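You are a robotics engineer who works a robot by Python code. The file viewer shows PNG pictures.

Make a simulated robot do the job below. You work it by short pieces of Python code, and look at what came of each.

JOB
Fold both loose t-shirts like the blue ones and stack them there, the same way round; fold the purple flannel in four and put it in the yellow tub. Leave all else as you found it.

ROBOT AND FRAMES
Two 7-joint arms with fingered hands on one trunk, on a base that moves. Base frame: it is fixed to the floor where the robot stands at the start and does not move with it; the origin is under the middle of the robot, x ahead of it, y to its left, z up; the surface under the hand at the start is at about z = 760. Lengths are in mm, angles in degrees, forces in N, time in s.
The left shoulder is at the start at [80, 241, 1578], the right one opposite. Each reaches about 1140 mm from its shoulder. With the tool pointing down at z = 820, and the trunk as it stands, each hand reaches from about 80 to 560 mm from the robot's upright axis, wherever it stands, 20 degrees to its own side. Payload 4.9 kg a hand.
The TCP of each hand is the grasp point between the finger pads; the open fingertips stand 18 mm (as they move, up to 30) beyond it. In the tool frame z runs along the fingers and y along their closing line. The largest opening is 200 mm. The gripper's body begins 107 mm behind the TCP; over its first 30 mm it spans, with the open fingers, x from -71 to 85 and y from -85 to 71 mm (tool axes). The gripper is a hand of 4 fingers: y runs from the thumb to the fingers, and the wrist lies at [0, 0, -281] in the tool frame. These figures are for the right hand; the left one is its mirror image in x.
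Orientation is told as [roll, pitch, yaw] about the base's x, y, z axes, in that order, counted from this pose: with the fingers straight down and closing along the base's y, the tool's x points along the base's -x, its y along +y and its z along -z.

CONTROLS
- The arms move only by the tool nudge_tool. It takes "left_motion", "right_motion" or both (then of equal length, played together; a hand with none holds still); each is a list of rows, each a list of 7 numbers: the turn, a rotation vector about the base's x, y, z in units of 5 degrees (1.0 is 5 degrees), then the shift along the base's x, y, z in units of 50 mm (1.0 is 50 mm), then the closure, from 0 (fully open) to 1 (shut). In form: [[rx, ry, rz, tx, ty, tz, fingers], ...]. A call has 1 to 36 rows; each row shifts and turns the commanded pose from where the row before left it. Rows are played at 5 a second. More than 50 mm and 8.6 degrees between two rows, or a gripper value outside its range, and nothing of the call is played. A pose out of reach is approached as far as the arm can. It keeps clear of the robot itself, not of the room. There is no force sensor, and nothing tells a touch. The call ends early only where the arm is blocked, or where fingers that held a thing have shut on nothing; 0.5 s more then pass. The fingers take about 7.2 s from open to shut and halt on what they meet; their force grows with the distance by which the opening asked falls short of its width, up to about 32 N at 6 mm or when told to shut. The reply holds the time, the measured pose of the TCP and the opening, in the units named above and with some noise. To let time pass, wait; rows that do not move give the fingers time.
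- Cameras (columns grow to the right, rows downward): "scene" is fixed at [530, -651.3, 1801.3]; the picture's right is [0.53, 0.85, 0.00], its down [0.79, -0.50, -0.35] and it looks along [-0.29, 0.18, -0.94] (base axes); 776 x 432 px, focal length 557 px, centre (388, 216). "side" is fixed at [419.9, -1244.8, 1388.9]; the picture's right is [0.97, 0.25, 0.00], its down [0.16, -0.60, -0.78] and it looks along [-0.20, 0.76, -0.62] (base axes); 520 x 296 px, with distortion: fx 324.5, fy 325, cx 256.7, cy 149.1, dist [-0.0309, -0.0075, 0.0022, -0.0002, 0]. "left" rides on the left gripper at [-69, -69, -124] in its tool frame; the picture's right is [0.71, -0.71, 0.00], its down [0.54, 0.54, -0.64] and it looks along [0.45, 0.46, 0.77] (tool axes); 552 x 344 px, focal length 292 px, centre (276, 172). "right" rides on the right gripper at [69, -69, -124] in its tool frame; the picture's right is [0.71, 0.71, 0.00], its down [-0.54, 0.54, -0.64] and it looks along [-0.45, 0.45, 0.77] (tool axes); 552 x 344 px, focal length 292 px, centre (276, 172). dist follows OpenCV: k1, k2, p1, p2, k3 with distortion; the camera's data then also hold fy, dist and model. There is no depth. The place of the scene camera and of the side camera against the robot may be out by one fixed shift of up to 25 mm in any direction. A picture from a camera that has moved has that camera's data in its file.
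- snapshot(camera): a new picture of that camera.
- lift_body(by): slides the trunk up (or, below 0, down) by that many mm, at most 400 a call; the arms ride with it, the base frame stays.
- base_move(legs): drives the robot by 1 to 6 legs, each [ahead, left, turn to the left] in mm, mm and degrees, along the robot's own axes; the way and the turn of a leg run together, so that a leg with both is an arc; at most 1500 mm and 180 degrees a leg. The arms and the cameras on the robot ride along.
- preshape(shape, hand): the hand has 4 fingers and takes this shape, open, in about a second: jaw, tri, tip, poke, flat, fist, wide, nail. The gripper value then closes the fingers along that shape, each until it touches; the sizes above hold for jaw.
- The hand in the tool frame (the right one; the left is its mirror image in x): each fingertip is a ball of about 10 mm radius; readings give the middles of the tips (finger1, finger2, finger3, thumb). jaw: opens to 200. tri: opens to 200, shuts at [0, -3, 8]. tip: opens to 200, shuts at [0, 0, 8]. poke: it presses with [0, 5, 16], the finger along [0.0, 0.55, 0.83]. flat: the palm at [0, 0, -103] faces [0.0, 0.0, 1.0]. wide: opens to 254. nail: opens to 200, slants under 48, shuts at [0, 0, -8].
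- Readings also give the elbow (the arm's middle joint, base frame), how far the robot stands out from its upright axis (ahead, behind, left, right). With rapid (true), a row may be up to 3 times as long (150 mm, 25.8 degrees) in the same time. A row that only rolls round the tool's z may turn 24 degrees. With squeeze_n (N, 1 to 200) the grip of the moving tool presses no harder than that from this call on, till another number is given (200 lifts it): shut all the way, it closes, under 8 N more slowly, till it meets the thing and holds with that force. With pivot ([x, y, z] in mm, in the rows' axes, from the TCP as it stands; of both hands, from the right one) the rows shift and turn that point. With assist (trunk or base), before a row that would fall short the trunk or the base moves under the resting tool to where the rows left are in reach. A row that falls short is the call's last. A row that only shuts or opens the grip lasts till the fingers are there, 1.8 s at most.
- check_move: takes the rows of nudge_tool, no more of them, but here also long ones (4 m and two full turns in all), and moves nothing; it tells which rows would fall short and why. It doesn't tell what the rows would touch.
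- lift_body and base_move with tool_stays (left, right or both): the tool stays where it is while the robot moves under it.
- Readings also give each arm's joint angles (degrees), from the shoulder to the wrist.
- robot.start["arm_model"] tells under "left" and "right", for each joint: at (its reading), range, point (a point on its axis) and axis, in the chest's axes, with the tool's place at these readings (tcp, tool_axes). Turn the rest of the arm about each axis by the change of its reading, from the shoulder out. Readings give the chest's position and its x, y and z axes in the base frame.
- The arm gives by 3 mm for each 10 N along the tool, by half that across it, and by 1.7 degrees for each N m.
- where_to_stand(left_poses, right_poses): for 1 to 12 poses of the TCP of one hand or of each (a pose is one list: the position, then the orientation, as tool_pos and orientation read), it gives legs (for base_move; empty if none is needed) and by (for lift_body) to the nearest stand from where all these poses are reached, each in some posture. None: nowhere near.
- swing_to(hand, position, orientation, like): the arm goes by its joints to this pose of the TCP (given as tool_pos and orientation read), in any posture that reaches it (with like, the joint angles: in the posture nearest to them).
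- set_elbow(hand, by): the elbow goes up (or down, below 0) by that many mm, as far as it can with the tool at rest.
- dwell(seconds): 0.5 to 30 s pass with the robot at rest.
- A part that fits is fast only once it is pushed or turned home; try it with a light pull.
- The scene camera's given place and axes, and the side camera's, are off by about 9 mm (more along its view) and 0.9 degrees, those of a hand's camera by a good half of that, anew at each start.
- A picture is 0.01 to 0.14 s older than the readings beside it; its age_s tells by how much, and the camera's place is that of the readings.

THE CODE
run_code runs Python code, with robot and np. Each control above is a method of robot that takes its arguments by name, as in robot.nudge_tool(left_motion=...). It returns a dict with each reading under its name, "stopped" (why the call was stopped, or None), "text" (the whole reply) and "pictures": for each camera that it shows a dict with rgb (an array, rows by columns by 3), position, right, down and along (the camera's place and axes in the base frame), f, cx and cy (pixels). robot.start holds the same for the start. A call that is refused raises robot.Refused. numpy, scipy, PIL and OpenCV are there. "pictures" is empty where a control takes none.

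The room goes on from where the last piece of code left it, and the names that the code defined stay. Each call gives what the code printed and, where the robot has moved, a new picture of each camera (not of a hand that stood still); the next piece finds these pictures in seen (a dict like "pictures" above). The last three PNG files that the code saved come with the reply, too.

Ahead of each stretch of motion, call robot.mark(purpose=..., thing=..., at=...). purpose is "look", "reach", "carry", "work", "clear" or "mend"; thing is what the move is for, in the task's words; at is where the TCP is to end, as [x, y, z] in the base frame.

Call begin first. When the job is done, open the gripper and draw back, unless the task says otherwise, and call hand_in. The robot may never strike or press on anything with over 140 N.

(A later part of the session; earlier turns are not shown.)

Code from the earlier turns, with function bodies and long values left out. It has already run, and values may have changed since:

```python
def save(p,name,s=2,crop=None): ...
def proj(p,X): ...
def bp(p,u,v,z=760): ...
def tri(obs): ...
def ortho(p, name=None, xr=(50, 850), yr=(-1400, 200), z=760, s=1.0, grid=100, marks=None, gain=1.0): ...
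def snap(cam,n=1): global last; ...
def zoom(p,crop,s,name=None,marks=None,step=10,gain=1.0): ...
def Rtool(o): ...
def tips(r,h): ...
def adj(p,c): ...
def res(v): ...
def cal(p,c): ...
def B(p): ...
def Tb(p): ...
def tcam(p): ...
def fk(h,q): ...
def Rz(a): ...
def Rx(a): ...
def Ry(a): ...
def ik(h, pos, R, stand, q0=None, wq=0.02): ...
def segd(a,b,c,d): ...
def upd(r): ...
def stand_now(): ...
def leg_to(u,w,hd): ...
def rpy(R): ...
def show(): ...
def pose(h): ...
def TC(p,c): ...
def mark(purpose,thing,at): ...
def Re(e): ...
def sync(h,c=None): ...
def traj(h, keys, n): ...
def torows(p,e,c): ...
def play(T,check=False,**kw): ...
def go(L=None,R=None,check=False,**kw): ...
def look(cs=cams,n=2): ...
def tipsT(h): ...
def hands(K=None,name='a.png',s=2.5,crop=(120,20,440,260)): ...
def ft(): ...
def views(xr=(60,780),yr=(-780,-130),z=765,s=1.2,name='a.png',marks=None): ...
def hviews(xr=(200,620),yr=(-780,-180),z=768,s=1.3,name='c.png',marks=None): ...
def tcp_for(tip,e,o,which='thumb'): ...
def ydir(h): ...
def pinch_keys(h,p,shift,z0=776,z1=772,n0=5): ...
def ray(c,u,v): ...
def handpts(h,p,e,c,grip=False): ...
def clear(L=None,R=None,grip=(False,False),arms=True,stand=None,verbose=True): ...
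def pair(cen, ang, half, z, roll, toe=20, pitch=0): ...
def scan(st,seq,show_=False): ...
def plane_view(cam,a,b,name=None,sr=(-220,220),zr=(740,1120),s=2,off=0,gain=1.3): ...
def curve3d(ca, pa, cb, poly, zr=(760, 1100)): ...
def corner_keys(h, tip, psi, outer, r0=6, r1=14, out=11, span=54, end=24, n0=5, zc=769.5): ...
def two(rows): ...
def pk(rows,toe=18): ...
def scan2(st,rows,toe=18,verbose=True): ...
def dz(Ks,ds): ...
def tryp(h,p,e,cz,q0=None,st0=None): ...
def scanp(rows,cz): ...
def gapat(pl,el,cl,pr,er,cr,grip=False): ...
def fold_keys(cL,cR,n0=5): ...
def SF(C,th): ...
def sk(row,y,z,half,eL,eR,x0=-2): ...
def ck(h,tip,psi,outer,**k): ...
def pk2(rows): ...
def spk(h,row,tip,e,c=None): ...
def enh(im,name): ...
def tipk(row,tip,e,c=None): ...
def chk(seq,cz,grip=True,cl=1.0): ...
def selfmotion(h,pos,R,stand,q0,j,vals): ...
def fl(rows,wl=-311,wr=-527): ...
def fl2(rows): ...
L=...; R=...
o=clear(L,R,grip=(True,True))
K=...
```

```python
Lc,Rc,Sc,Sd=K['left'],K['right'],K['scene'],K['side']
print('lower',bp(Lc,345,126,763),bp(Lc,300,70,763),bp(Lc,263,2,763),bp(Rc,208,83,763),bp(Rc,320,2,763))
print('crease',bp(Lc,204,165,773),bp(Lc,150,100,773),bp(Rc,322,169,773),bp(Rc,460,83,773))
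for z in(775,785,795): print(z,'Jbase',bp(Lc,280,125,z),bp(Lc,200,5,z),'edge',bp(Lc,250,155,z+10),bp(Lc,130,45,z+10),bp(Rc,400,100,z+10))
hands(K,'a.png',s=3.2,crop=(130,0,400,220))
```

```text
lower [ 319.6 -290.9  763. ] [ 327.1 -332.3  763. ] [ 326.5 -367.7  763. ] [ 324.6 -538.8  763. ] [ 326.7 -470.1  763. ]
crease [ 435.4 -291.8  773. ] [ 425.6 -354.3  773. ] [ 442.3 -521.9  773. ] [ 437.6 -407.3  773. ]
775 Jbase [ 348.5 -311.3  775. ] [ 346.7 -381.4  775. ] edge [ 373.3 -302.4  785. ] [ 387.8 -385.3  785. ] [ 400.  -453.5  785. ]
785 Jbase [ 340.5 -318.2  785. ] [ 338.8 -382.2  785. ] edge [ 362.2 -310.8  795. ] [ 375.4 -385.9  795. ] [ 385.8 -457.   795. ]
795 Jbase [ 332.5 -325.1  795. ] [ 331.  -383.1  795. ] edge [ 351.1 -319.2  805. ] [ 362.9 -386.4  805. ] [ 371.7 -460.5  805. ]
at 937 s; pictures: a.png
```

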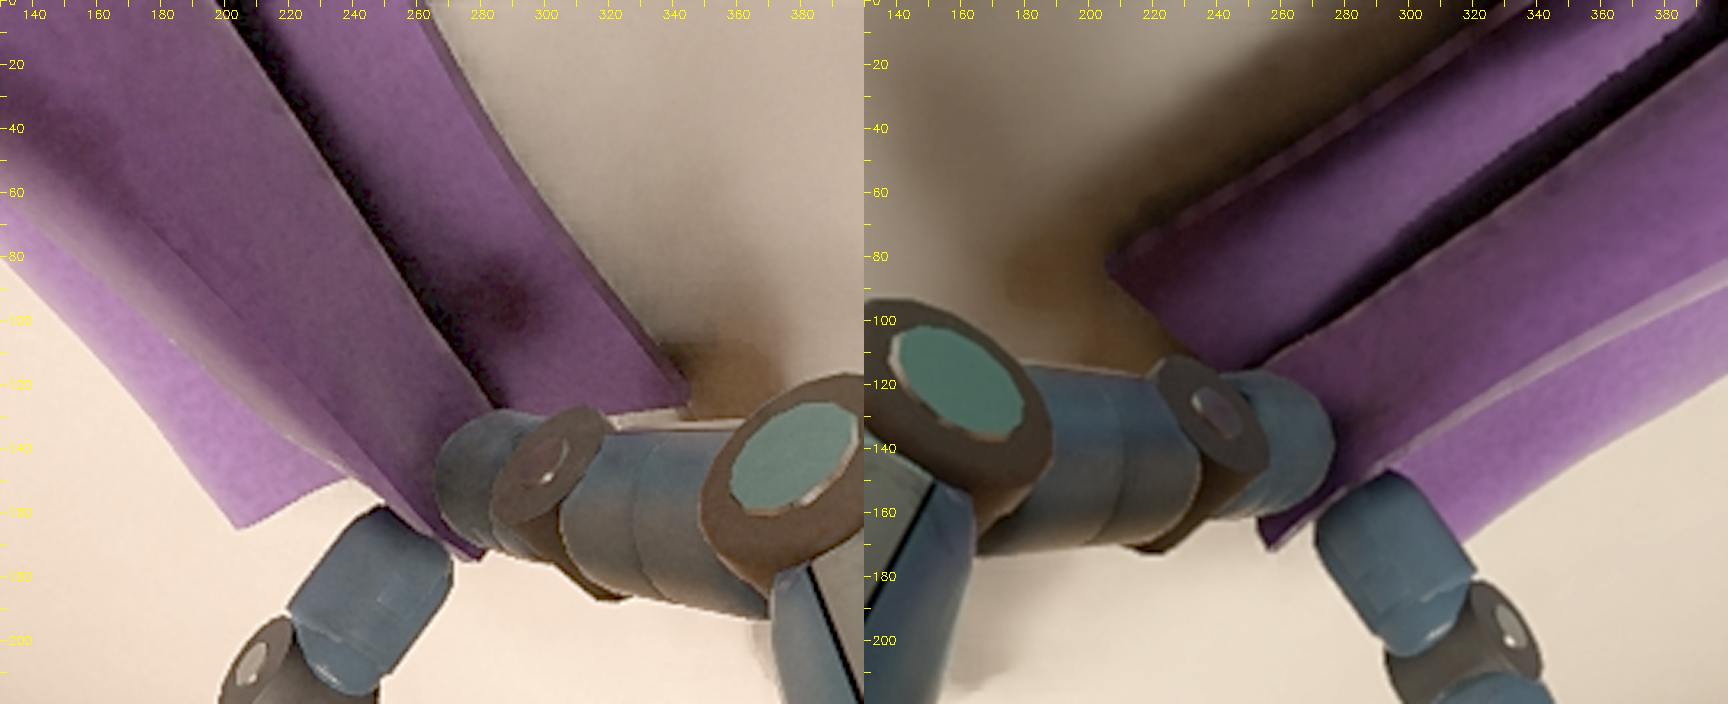

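```python
L,R=fl2([(5,331,797,24,-77,3,-304,-531)])
o=clear(L,R,grip=(True,True))
if o[:,1].min()>5 and o[:,4:6].max()<2:
    mark('work','purple flannel',(328,-304,804))
    r=go(L,R)
    K=look(); hands(K,'a.png',s=3.2,crop=(130,0,400,220))
    x,y=proj(K['side'],np.array([380,-440,790.])).astype(int)
    zoom(K['side'],(x-70,y-60,x+70,y+50),7,'b.png',gain=1.5)
    ortho(K['scene'],'c.png',xr=(200,550),yr=(-650,-200),z=768,s=2.4,grid=50,gain=1.4)
```

```text
gap [17 17 17 17 17 17]
zmin 781.0 781.0
ikerr 0.0 0.0 L j6 -83.0 -83.0 j7 86.0 90.0 R j6 -74.0 -70.0 j7 -16.0 -14.0
left max step mm/deg 6.6 0.6 rows 5
right max step mm/deg 6.6 0.6 rows 5
left err [-0.2 -0.7 -0.1]
right err [-0.4  0.6  0.3]
left T [ 327.5 -305.1  804.2] rpy [ 23.8  -3.2 -77.1] w 20.8 q [-74. -37.  18. 123. -13. -83.  89.] elb [  91.   70. 1121.]
right T [ 332.5 -531.6  804.6] rpy [ 24.    3.1 -77. ] w 19.2 q [  5. -26. -20. 118.   1. -70. -16.] elb [-190. -566. 1083.]
t 938.7 stand [ -54.3 -382.2  -14.9 1500.5] stopped None
at 939 s; pictures: scene, right, left, side, a.png, b.png, c.png
```

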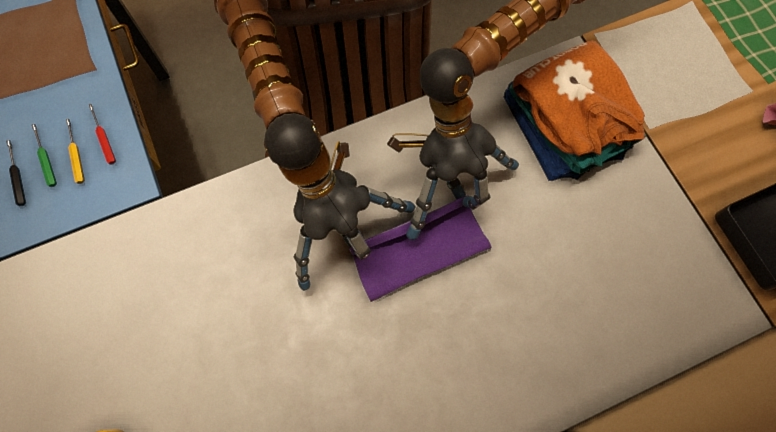

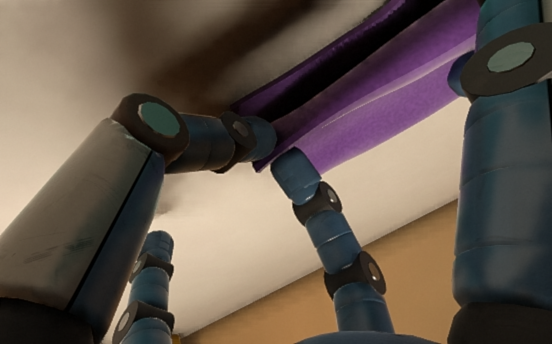

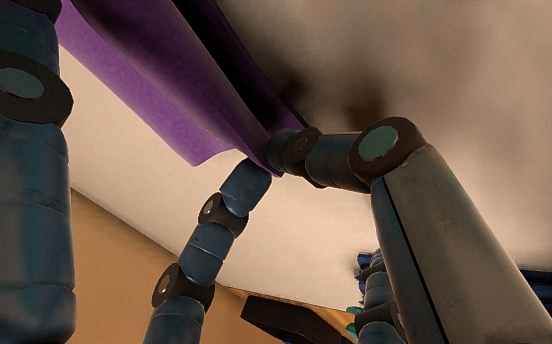

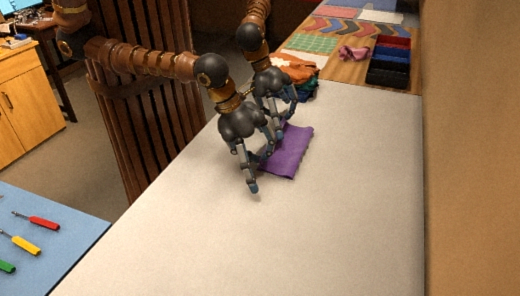

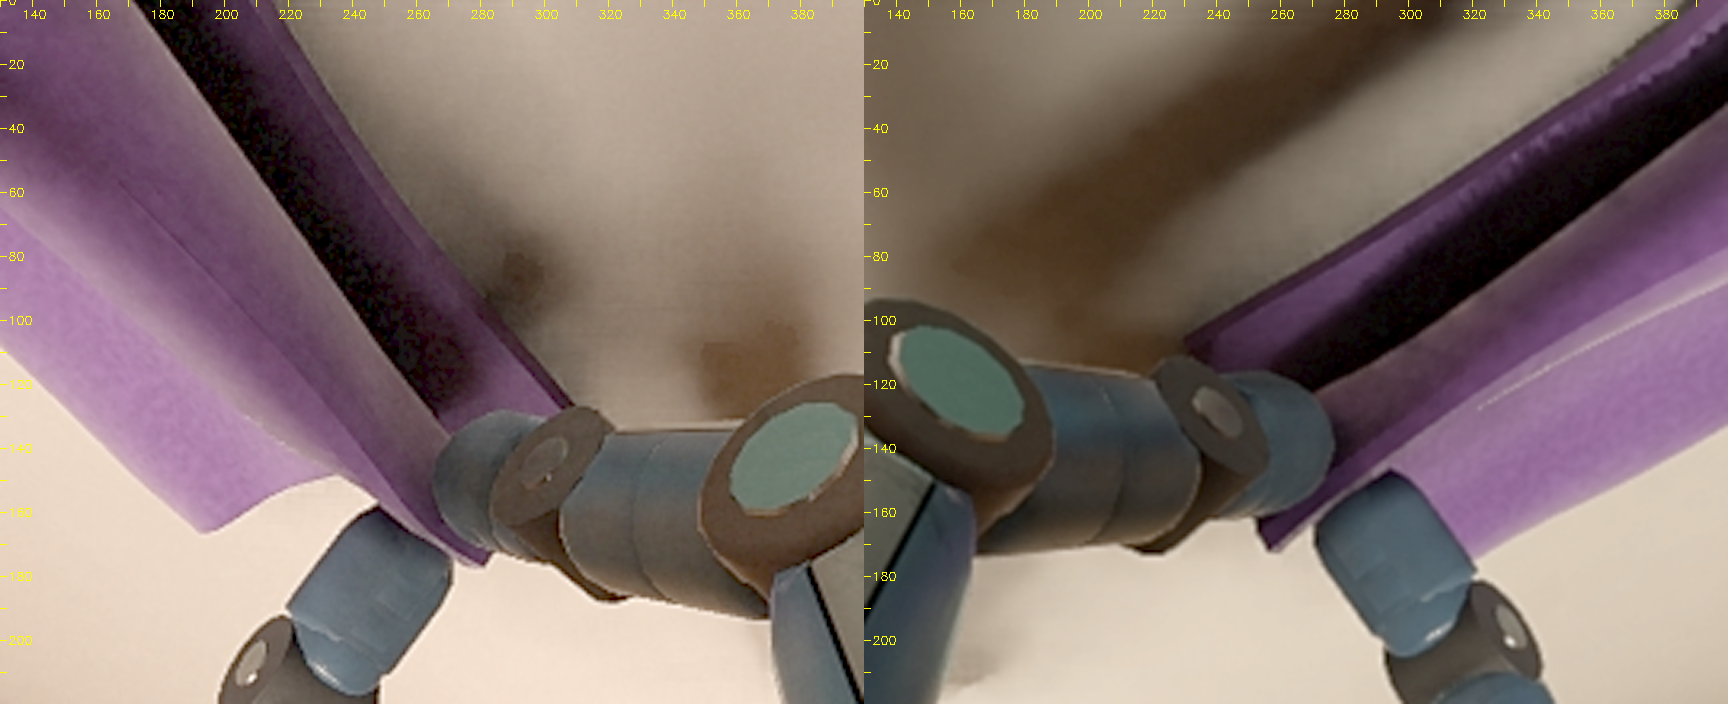

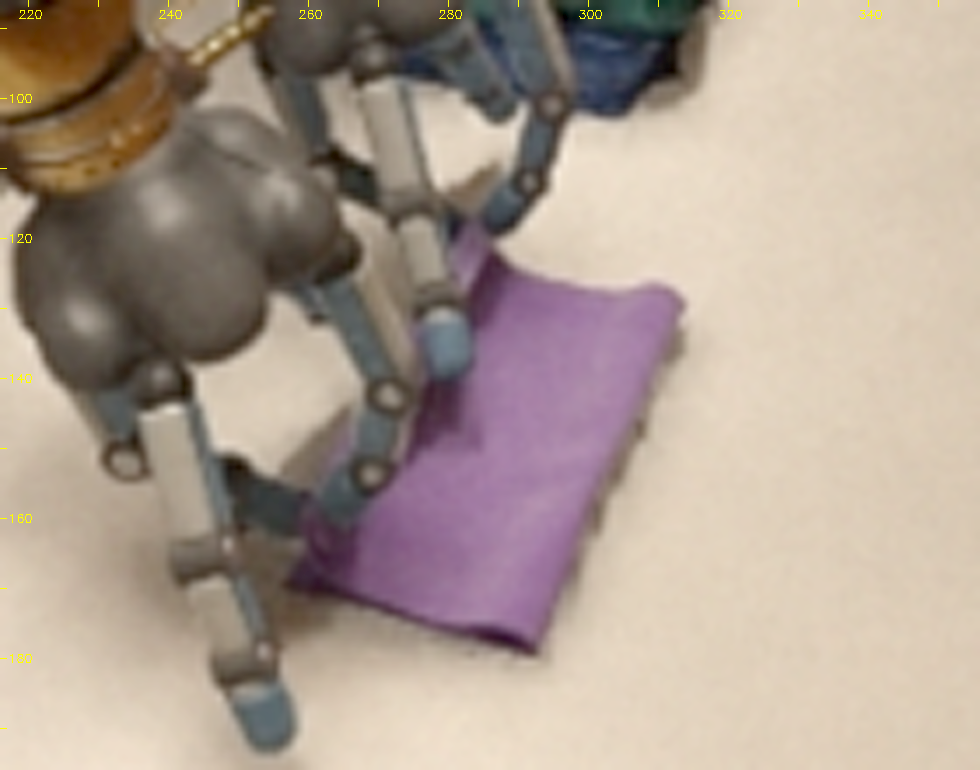

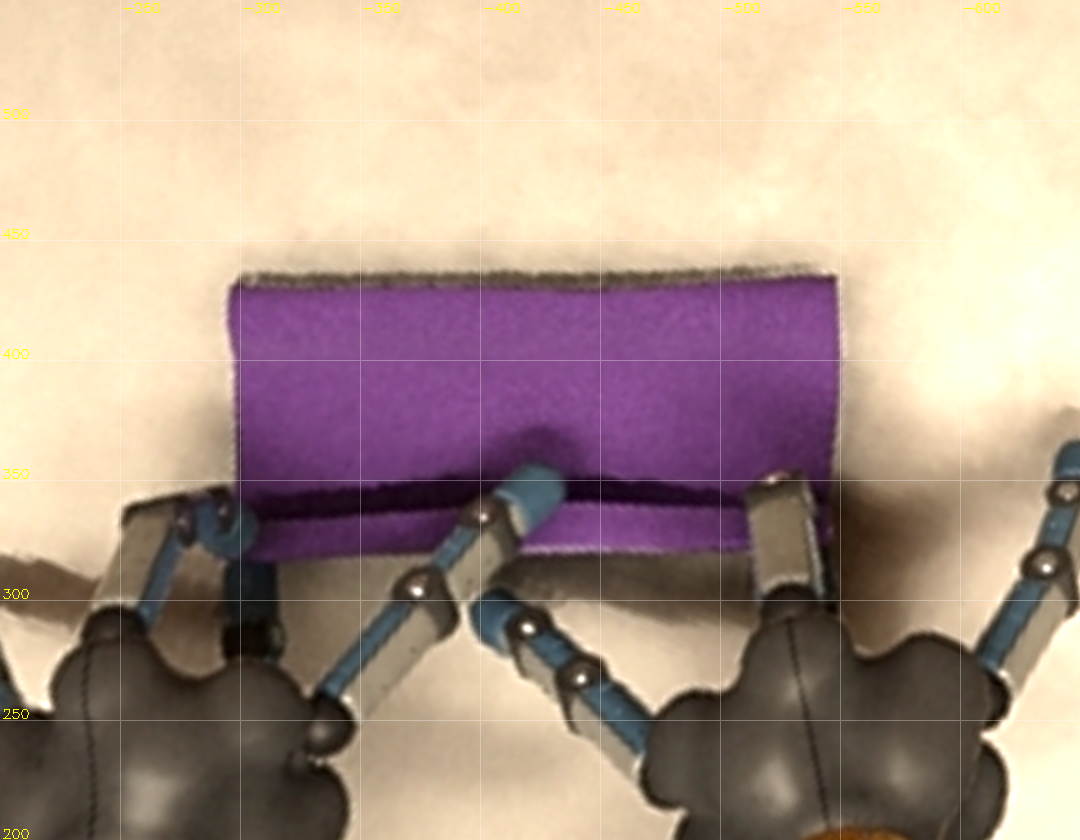

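```python
L,R=fl2([(3,324,796,24,-76,3,-304,-531,0.92),(6,306,797,22,-73,3,-303,-532,0.85),(9,290,825,18,-70,3,-295,-535,0.83)])
k2=corner_keys('right',(372,-293),0,'f2',r0=4,r1=8,out=9,n0=4)
L+= [(14,(320,-235,935),(10,-2,-72),0.8),(25,(430,-40,985),(0,0,-75),0.7)]
R+= [(14,(315,-525,865),(12,2,-55),0.83),(21,(355,-410,855),(3,0,-20),0.83),(28,k2[0][1]+[0,0,42],k2[0][2],0.83)]
o=clear(L,R)
T=traj('left',L,28)
def stackgap(h,T):
    g=[]
    for p,e,c in zip(*T):
        P=handpts(h,p,e,c); d=np.maximum(np.maximum(np.array([120,-132,761])-P[:,:3],P[:,:3]-np.array([382,90,885])),0); g.append((np.linalg.norm(d,axis=1)-P[:,3]).min())
    return np.round(g).astype(int)
print(stackgap('left',T)); print(stackgap('right',traj('right',R,28)))
r=go(L,R,check=True)
```

```text
gap [ 14  14  15  14  11   9   7   5   6  10  22  43  68  90  99 106 110 113 116 119 124 129 130 126 116 101  87  75  70]
zmin 776.0 776.0
ikerr 0.0 0.0 L j6 -100.0 -83.0 j7 52.0 94.0 R j6 -105.0 -70.0 j7 -43.0 -15.0
[19 19 19 20 20 20 21 20 19 15  8 -3  7 30 45 53 61 64 62 62 67 71 75 78 80 80 80 80 80]
[248 248 248 248 249 250 252 253 255 257 258 259 260 262 263 262 258 250 242 233 224 207 188 167 146 127 111 101  97]
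left max step mm/deg 29.8 1.8 rows 28
right max step mm/deg 21.6 5.8 rows 28
every row is in reach
left fingertips at the last pose, as now bent (base frame): [[436.0, -225.0, 981.0], [431.0, -102.0, 981.0], [406.0, 20.0, 980.0], [408.0, -104.0, 980.0]]
right fingertips at the last pose, as now bent (base frame): [[205.0, -346.0, 817.0], [329.0, -352.0, 817.0], [443.0, -379.0, 815.0], [326.0, -375.0, 818.0]]
at 939 s; pictures: scene, side
```

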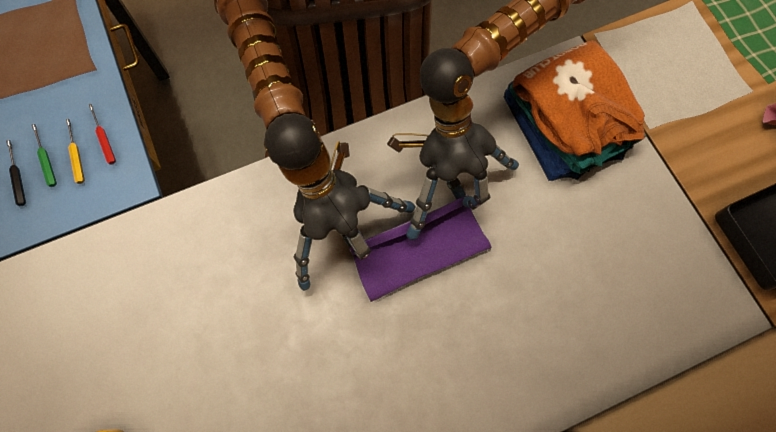

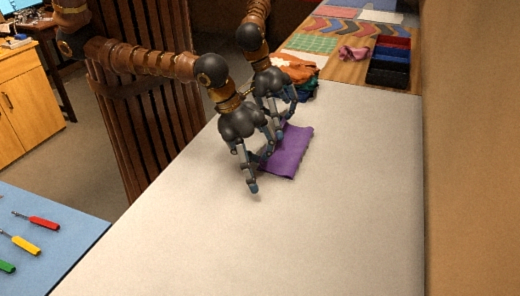

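```python
L,R=fl2([(3,324,796,24,-77,3,-304,-532,0.92),(6,306,797,22,-75,4,-303,-536,0.85),(9,292,828,18,-74,4,-302,-543,0.83)])
L+= [(13,(305,-290,925),(12,-3,-74),0.8),(18,(350,-195,975),(6,-1,-74),0.75),(25,(430,-40,985),(0,0,-75),0.7)]
R+= [(14,(315,-540,865),(12,2,-55),0.83),(21,(355,-420,855),(3,0,-20),0.83),(28,k2[0][1]+[0,0,42],k2[0][2],0.83)]
o=clear(L,R); sg=stackgap('left',traj('left',L,28)); print(sg)
if o[:,1].min()>7 and o[:,4:6].max()<2 and sg.min()>10:
    mark('reach','purple flannel',k2[0][1]+[0,0,42])
    r=go(L,R)
    K=look(); zoom(K['right'],(0,0,552,344),2.2,'a.png',gain=1.6)
    x,y=proj(K['side'],np.array([380,-420,790.])).astype(int)
    zoom(K['side'],(x-70,y-60,x+70,y+50),7,'b.png',gain=1.5)
    ortho(K['scene'],'c.png',xr=(200,550),yr=(-650,-200),z=768,s=2.4,grid=50,gain=1.4)
```

```text
gap [ 14  14  14  14  16  16  16  17  18  21  28  42  62  64  71  80  87  90  89  89  95 107 117 121 117 104  89  75  70]
zmin 776.0 776.0
ikerr 0.0 0.0 L j6 -106.0 -83.0 j7 48.0 93.0 R j6 -105.0 -69.0 j7 -43.0 -15.0
[19 19 19 19 19 19 19 19 19 18 17 14 21 36 47 61 73 82 87 82 75 75 77 79 80 80 80 80 80]
left max step mm/deg 33.2 1.6 rows 28
right max step mm/deg 23.2 5.7 rows 28
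left err [-0.3 -0.2 -1. ]
right err [ 0.6 -0.  -0.3]
left T [429.7 -40.2 984. ] rpy [  0.1  -0.3 -75.2] w 60.8 q [ -67.  -50.   70.  131.   48. -102.   50.] elb [  76.  167. 1203.]
right T [ 372.6 -310.4  821.6] rpy [-4.3 -0.1 -0.5] w 34.8 q [ -23.   12.  -38.   90.    4. -103.  -44.] elb [  82. -593. 1070.]
t 944.8 stand [ -54.3 -382.2  -14.9 1499.8] stopped None
at 945 s; pictures: scene, right, left, side, a.png, b.png, c.png
```

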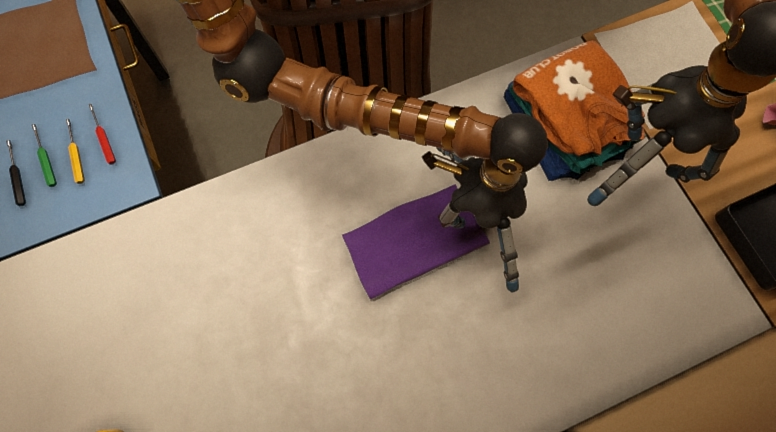

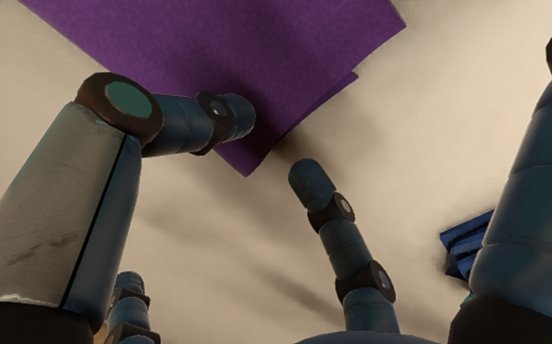

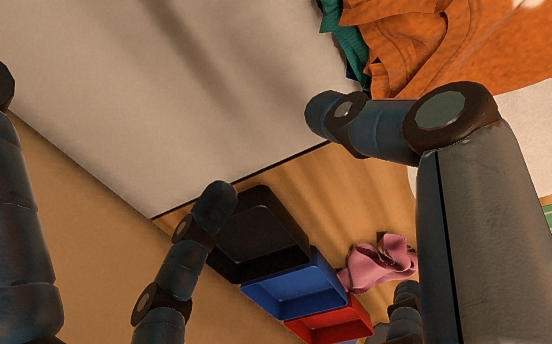

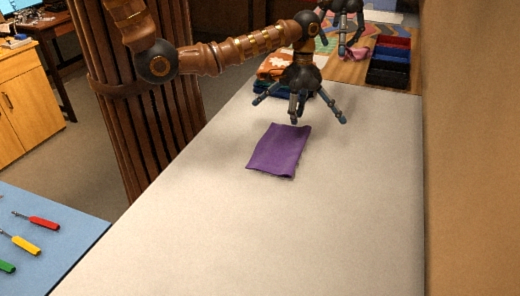

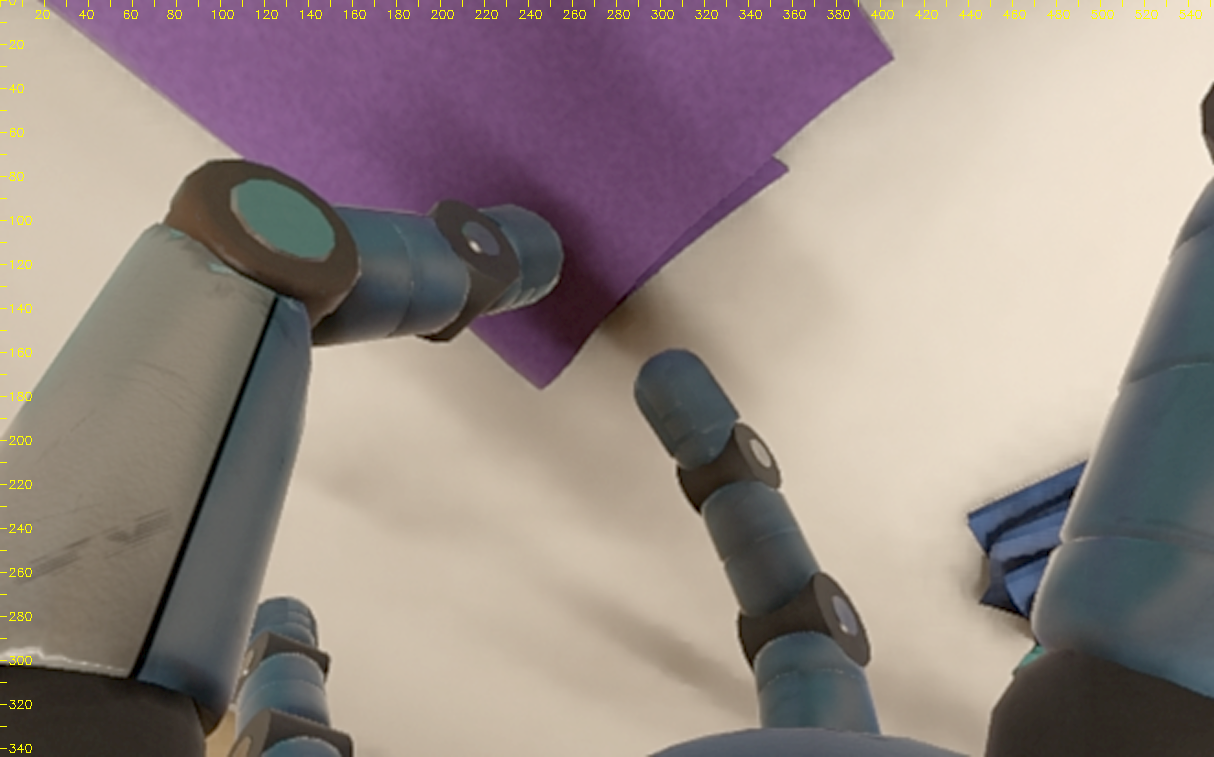

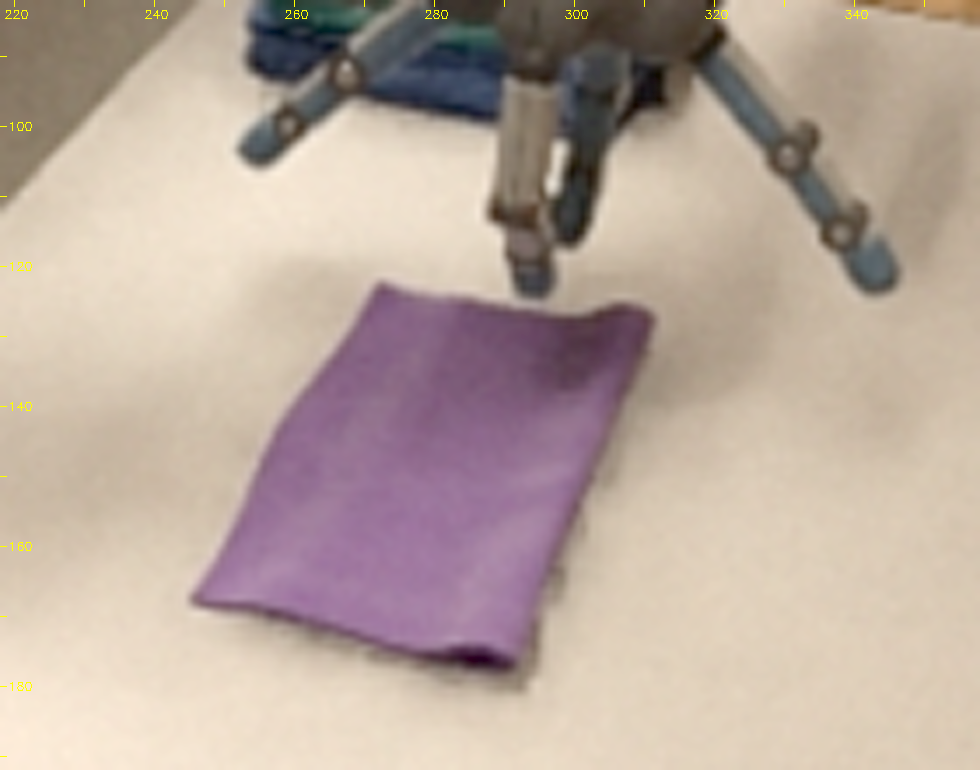

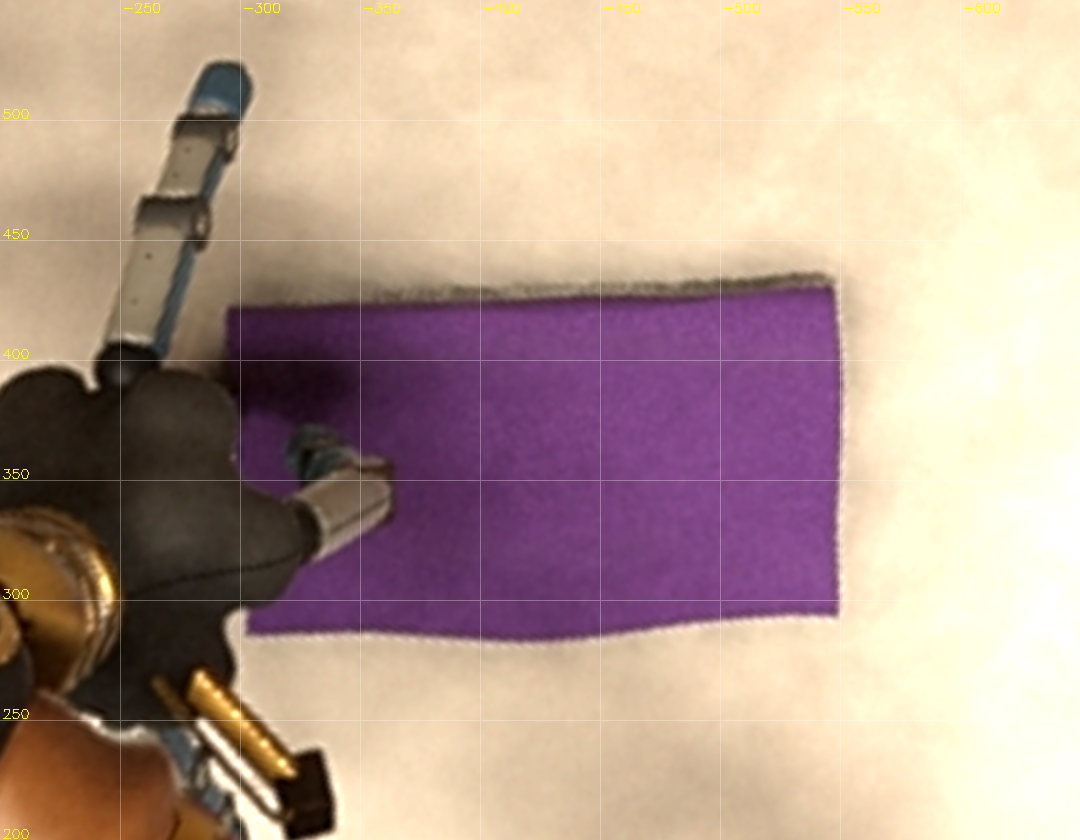

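```python
Rc=K['right']; print(bp(Rc,406,26,765),bp(Rc,358,76,764),bp(Rc,246,177,774))
R=[(6,(373,-385,812),(0,0,1),0.66),(11,(375,-420,795),(0,0,1),0.52),(14,(375,-420,782),None,None),(15,(376,-420,781.5),None,None),(22,(405,-420,781.5),None,None)]
o=clear(None,R)
if o[:,1].min()>7 and o[:,4:6].max()<2:
    mark('mend','purple flannel',(405,-420,781.5))
    r=go(None,R)
    K=look(); zoom(K['right'],(0,0,552,344),2.2,'a.png',gain=1.6)
    x,y=proj(K['side'],np.array([380,-420,790.])).astype(int)
    zoom(K['side'],(x-70,y-60,x+70,y+50),7,'b.png',gain=1.5)
    ortho(K['scene'],'c.png',xr=(200,550),yr=(-650,-200),z=768,s=2.4,grid=50,gain=1.4); print(tipsT('right'))
```

```text
[ 283.1 -297.2  765. ] [ 318.8 -292.2  764. ] [ 424.  -291.7  774. ]
gap [ 70  76  90 104 121 136 147 156 165 173 179 182 183 184 185 185 184 183 181 179 178 177 176]
zmin 965.0 762.0
ikerr 0.0 0.0 L j6 -102.0 -102.0 j7 50.0 50.0 R j6 -103.0 -96.0 j7 -62.0 -43.0
right max step mm/deg 16.9 1.0 rows 22
right err [0.2 0.3 2.4]
left T [429.6 -40.2 984. ] rpy [  0.1  -0.3 -75.2] w 60.8 q [ -67.  -50.   70.  131.   48. -102.   50.] elb [  77.  167. 1203.]
right T [ 405.2 -419.7  783.9] rpy [0.  0.1 0.6] w 95.6 q [-12.   5. -31.  92.   3. -97. -63.] elb [  37. -619. 1058.]
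t 949.7 stand [ -54.3 -382.2  -14.9 1499.9] stopped None
[[ 259.5 -421.9  797.6]
 [ 406.6 -361.5  775.8]
 [ 551.2 -418.3  797. ]
 [ 405.3 -476.7  776.3]]
at 950 s; pictures: scene, right, side, a.png, b.png, c.png
```

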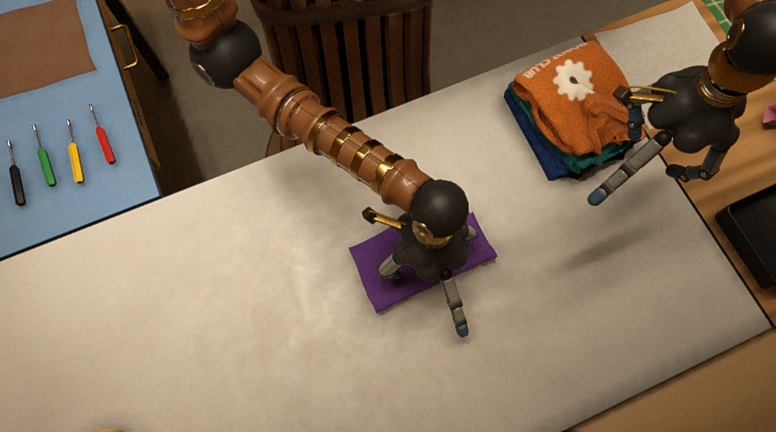

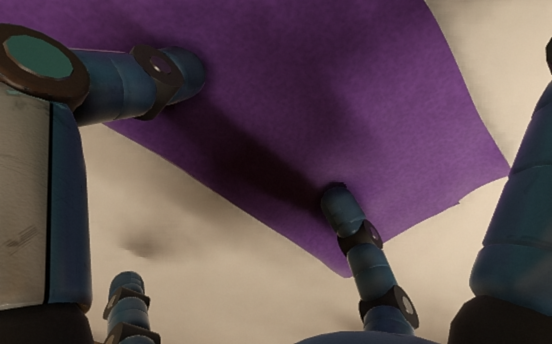

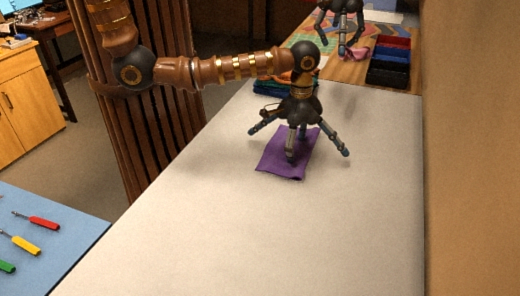

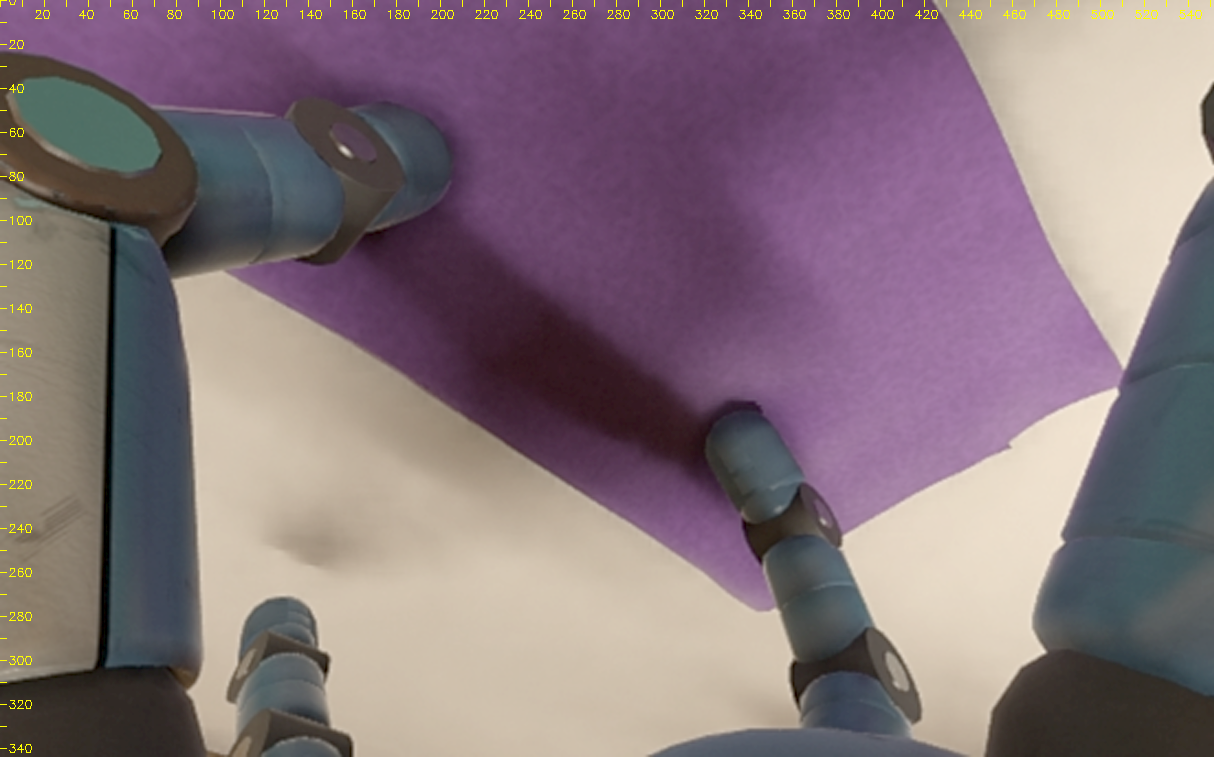

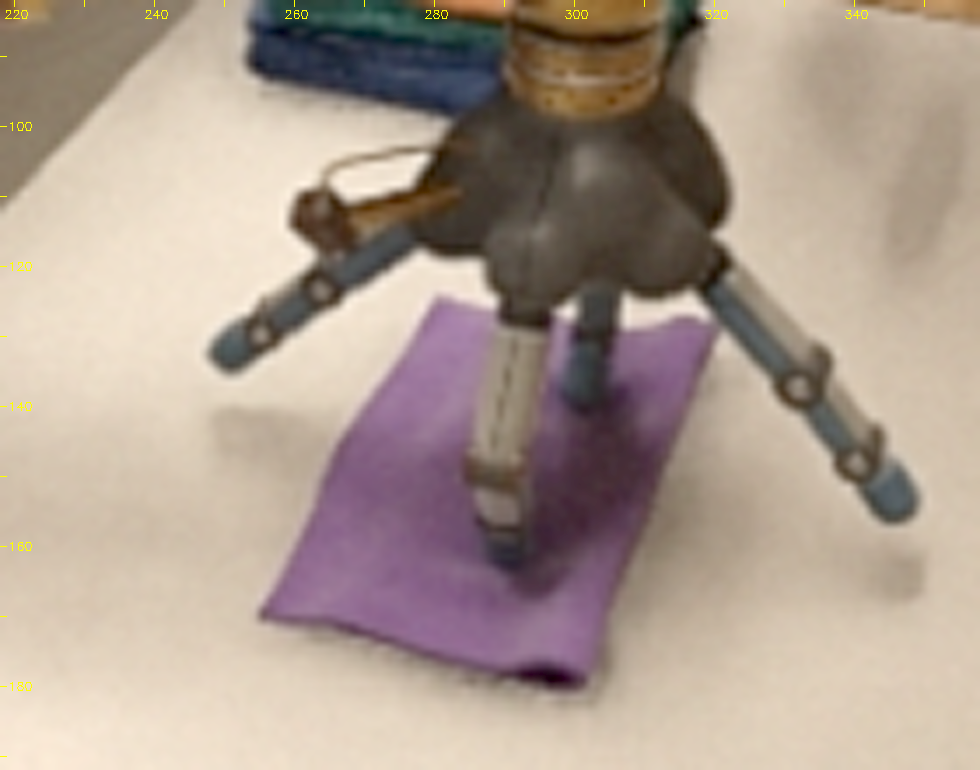

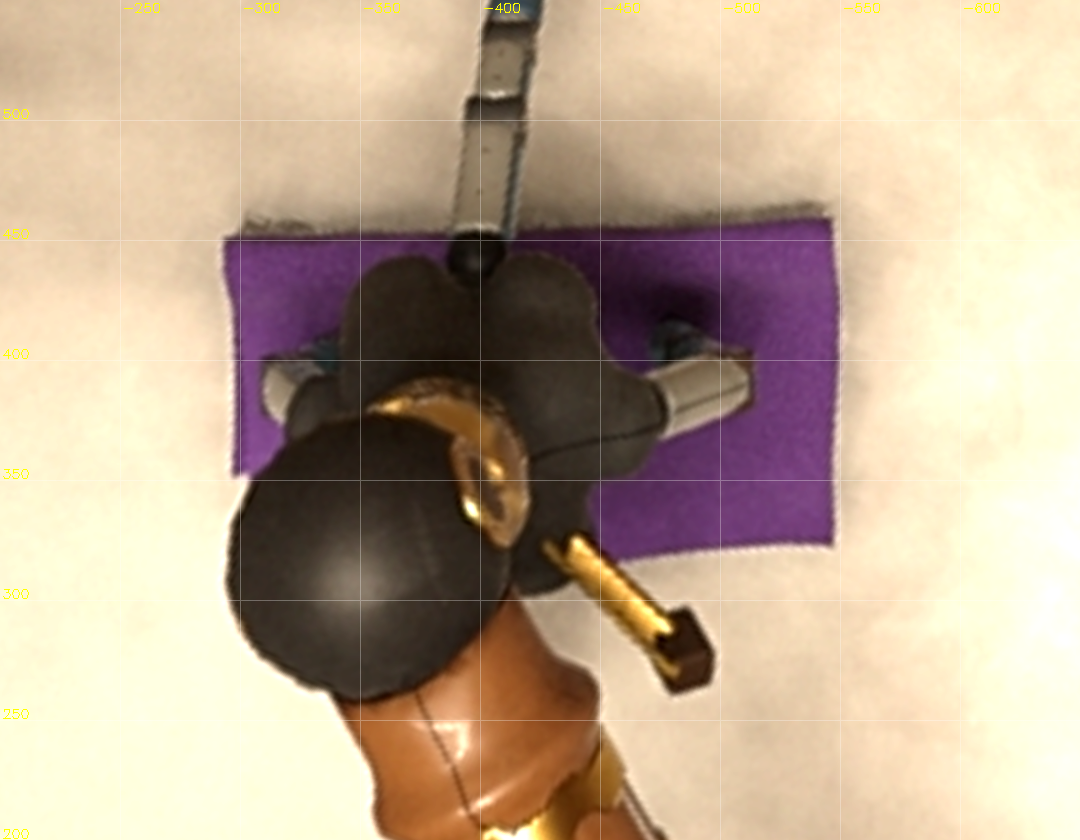

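```python
Rc=K['right']; print(bp(Rc,509,176,765),bp(Rc,460,203,764),bp(K['scene'],349,248,765))
kl=corner_keys('left',(312,-323),-68,'thumb',r0=3,r1=7,out=8,span=46,end=15,n0=4); kr=corner_keys('right',(322,-537),-68,'thumb',r0=3,r1=7,out=8,span=46,end=15,n0=4)
print(kl[0],kr[0])
R=[(3,(403,-424,812),(0,0,-3),0.58),(10,(360,-520,830),(2,0,-40),0.75),(16,kr[0][1]+[0,0,42],kr[0][2],kr[0][3]),(24,None,None,None)]
L=[(4,None,None,None),(12,(375,-215,965),(3,-2,-72),0.8),(18,(335,-310,900),(3,0,-68),0.87),(24,kl[0][1]+[0,0,40],kl[0][2],kl[0][3])]
o=clear(L,R); sg=stackgap('left',traj('left',L,24)); print(sg)
r=go(L,R,check=True)
```

```text
[ 316.1 -293.9  765. ] [ 348.7 -289.9  764. ] [ 322.4 -546.3  765. ]
(4, array([ 325.5, -317.5,  779.2]), (3, 0, -68), 0.87) (4, array([ 335.5, -531.5,  779.2]), (3, 0, -68), 0.87)
gap [176 175 173 173 180 188 192 190 183 169 149 127 110  94  77  61  46  36  31  29  29  28  16   7   4]
zmin 798.0 762.0
ikerr 0.0 0.0 L j6 -108.0 -94.0 j7 50.0 85.0 R j6 -103.0 -96.0 j7 -62.0 -12.0
[80 80 80 80 80 80 78 76 73 72 78 79 75 69 61 51 44 42 39 35 35 36 37 38 38]
left max step mm/deg 30.5 1.0 rows 24
right max step mm/deg 20.8 6.4 rows 24
every row is in reach
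left fingertips at the last pose, as now bent (base frame): [[314.0, -502.0, 829.0], [319.0, -354.0, 812.0], [244.0, -222.0, 831.0], [242.0, -373.0, 808.0]]
right fingertips at the last pose, as now bent (base frame): [[226.0, -435.0, 834.0], [319.0, -563.0, 816.0], [297.0, -718.0, 833.0], [207.0, -590.0, 810.0]]
at 950 s; pictures: scene, side
```

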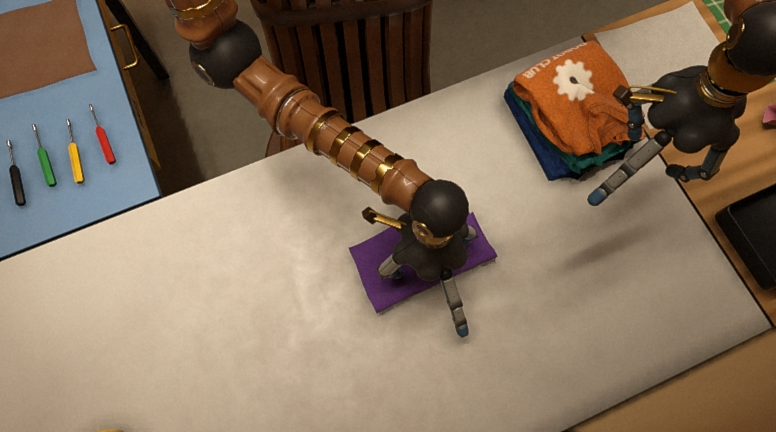

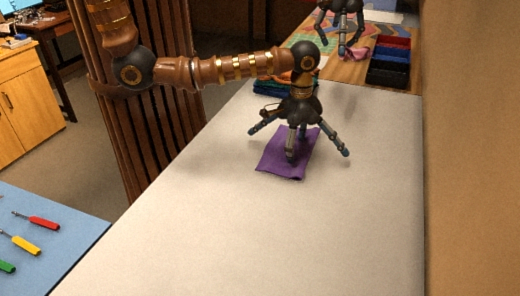

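```python
for ps in(-60,-64,-68,-72,-75,-78):
    kl=corner_keys('left',(313,-320),ps,'thumb',r0=3,r1=7,out=8,span=46,end=15,n0=4); kr=corner_keys('right',(322,-538),ps,'thumb',r0=3,r1=7,out=8,span=46,end=15,n0=4)
    print(ps,[round(gapat(a[1],a[2],a[3],b[1],b[2],b[3],g)) for a,b in zip(kl[:3],kr[:3]) for g in(False,True)],kl[2][1],kr[2][1])
```

```text
-60 [8, 13, 6, 11, 3, 8] [ 334.6 -307.5  776.8] [ 343.6 -525.5  776.8]
-64 [7, 15, 5, 14, 3, 12] [ 335.4 -309.1  776.8] [ 344.4 -527.1  776.8]
-68 [8, 18, 7, 17, 4, 14] [ 336.1 -310.7  776.8] [ 345.1 -528.7  776.8]
-72 [12, 22, 12, 22, 10, 20] [ 336.7 -312.3  776.8] [ 345.7 -530.3  776.8]
-75 [16, 16, 16, 16, 16, 16] [ 337.1 -313.5  776.8] [ 346.1 -531.5  776.8]
-78 [10, 10, 10, 10, 10, 10] [ 337.4 -314.8  776.8] [ 346.4 -532.8  776.8]
at 950 s; pictures: none, as the robot has not moved
```

```python
kl=corner_keys('left',(313,-320),-74,'thumb',r0=3,r1=7,out=8,span=46,end=15,n0=4); kr=corner_keys('right',(322,-538),-74,'thumb',r0=3,r1=7,out=8,span=46,end=15,n0=4)
R=[(3,(403,-424,812),(0,0,-3),0.58),(11,(360,-515,830),(2,0,-44),0.77),(19,kr[0][1]+[0,0,40],kr[0][2],kr[0][3])]
L=[(3,None,None,None),(11,(375,-215,965),(3,-2,-74),0.8),(17,(335,-305,895),(3,0,-74),0.87),(22,kl[0][1]+[0,0,40],kl[0][2],kl[0][3])]
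o=clear(L,R); sg=stackgap('left',traj('left',L,22)); print(sg)
if o[:,1].min()>7 and o[:,4:6].max()<2 and sg.min()>10:
    mark('mend','purple flannel',kl[0][1]+[0,0,40])
    r=go(L,R)
    K=look(); hands(K,'a.png')
```

```text
gap [176 175 173 173 173 168 159 148 135 121 106  92  77  61  47  36  29  26  25  26  24  19  16]
zmin 798.0 762.0
ikerr 0.0 0.0 L j6 -107.0 -94.0 j7 50.0 80.0 R j6 -103.0 -96.0 j7 -62.0 -7.0
[80 80 80 80 80 78 76 73 72 78 79 75 69 60 49 39 32 28 25 27 30 31 32]
left max step mm/deg 30.6 0.7 rows 22
right max step mm/deg 17.0 6.2 rows 22
left err [-0.9 -0.6 -0.8]
right err [ 0.4 -0.3 -0.2]
left T [ 326.1 -316.6  818.4] rpy [  3.1  -0.1 -74.1] w 26.0 q [-83. -35.  37. 123.  17. -93.  84.] elb [ 141.   52. 1115.]
right T [ 336.4 -534.3  819. ] rpy [  3.1  -0.2 -74.1] w 26.4 q [ -1. -12. -24. 113.  -4. -99.  -7.] elb [ -86. -607. 1054.]
t 954.6 stand [ -54.3 -382.2  -14.9 1500. ] stopped None
at 955 s; pictures: scene, right, left, side, a.png
```

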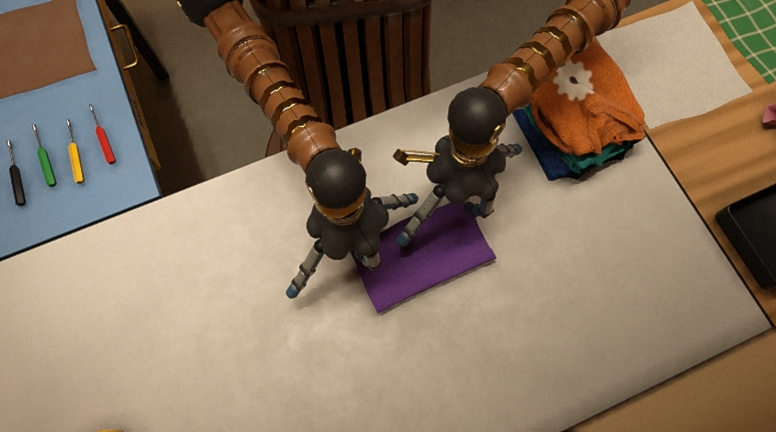

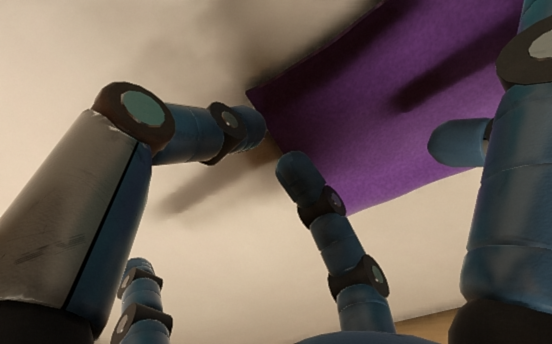

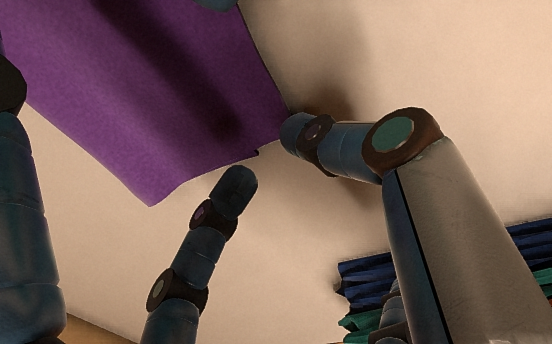

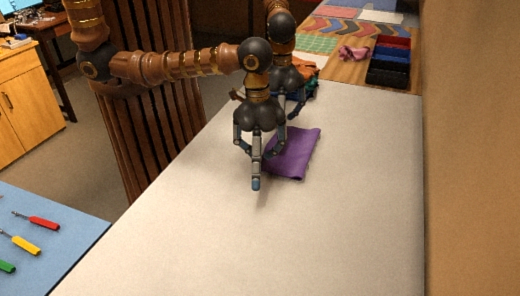

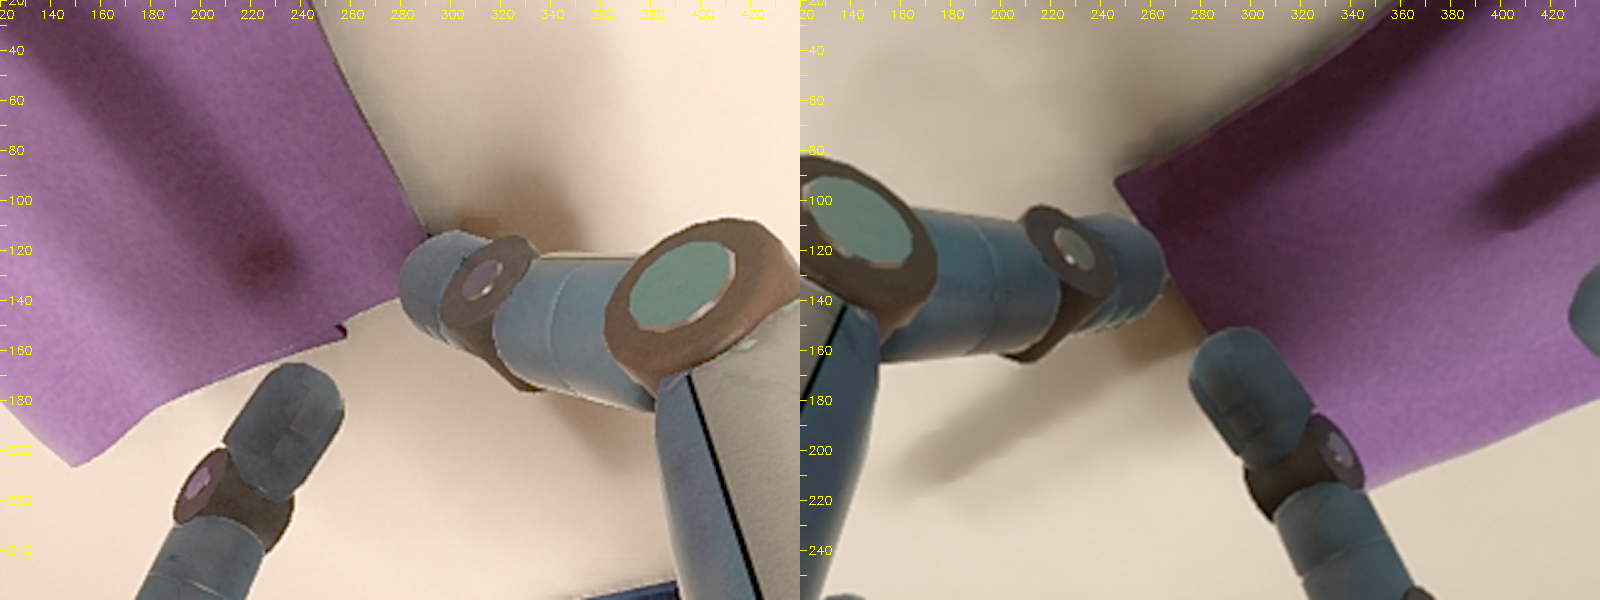

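```python
a=bp(K['left'],290,113,764); b=bp(K['left'],272,80,764); c=bp(K['left'],258,155,764); d=bp(K['right'],245,92,764); e_=bp(K['right'],268,80,764); print(a,b,c,d,e_)
ul=np.interp(-317,[b[1],a[1]],[b[0],a[0]])
kl=corner_keys('left',(ul,-317),-74,'thumb',r0=3,r1=7,out=8,span=46,end=15,n0=4); kr=corner_keys('right',(d[0],d[1]+9),-74,'thumb',r0=3,r1=7,out=8,span=46,end=15,n0=4)
print(kl[2],kr[2])
o=clear(kl,kr)
if o[:,1].min()>5 and abs(ul-313)<8 and abs(d[0]-322)<8:
    mark('mend','purple flannel',kl[2][1])
    r=go(kl,kr,squeeze_n=9)
    K=look(); hands(K,'a.png',s=3.2,crop=(130,0,400,220)); print(tipsT('left'),tipsT('right'))
```

```text
[ 313.9 -313.5  764. ] [ 313.5 -338.8  764. ] [ 350.8 -292.8  764. ] [ 319.9 -542.6  764. ] [ 320.3 -525.8  764. ]
(12, array([ 337.8, -310.1,  776.8]), (7, 0, -74), 1.0) (12, array([ 343.9, -526.7,  776.8]), (7, 0, -74), 1.0)
gap [16 16 15 14 14 13 13 13 13 13 12 12 12 12 12 12 12]
zmin 755.0 755.0
ikerr 0.0 0.0 L j6 -93.0 -86.0 j7 83.0 85.0 R j6 -99.0 -89.0 j7 -7.0 -6.0
left max step mm/deg 13.7 0.9 rows 16
right max step mm/deg 13.8 0.9 rows 16
left err [-1.1 -0.2  0.5]
right err [0.3 0.2 0.9]
left T [ 336.8 -310.3  777.3] rpy [  7.1  -0.5 -74.2] w 18.8 q [-83. -35.  34. 118.  12. -86.  84.] elb [ 138.   54. 1115.]
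right T [ 344.2 -526.5  777.7] rpy [  7.1   0.2 -73.9] w 18.0 q [ -1. -13. -23. 108.  -4. -89.  -8.] elb [-100. -605. 1056.]
t 958.3 stand [ -54.3 -382.2  -14.9 1500. ] stopped None
[[ 371.6 -431.3  776.2]
 [ 345.6 -307.7  775.3]
 [ 306.  -199.9  770.4]
 [ 324.8 -313.7  772.3]] [[ 312.6 -414.4  771.8]
 [ 353.  -525.2  776. ]
 [ 376.8 -637.6  771.4]
 [ 332.2 -529.7  771.4]]
at 958 s; pictures: scene, right, left, side, a.png
```

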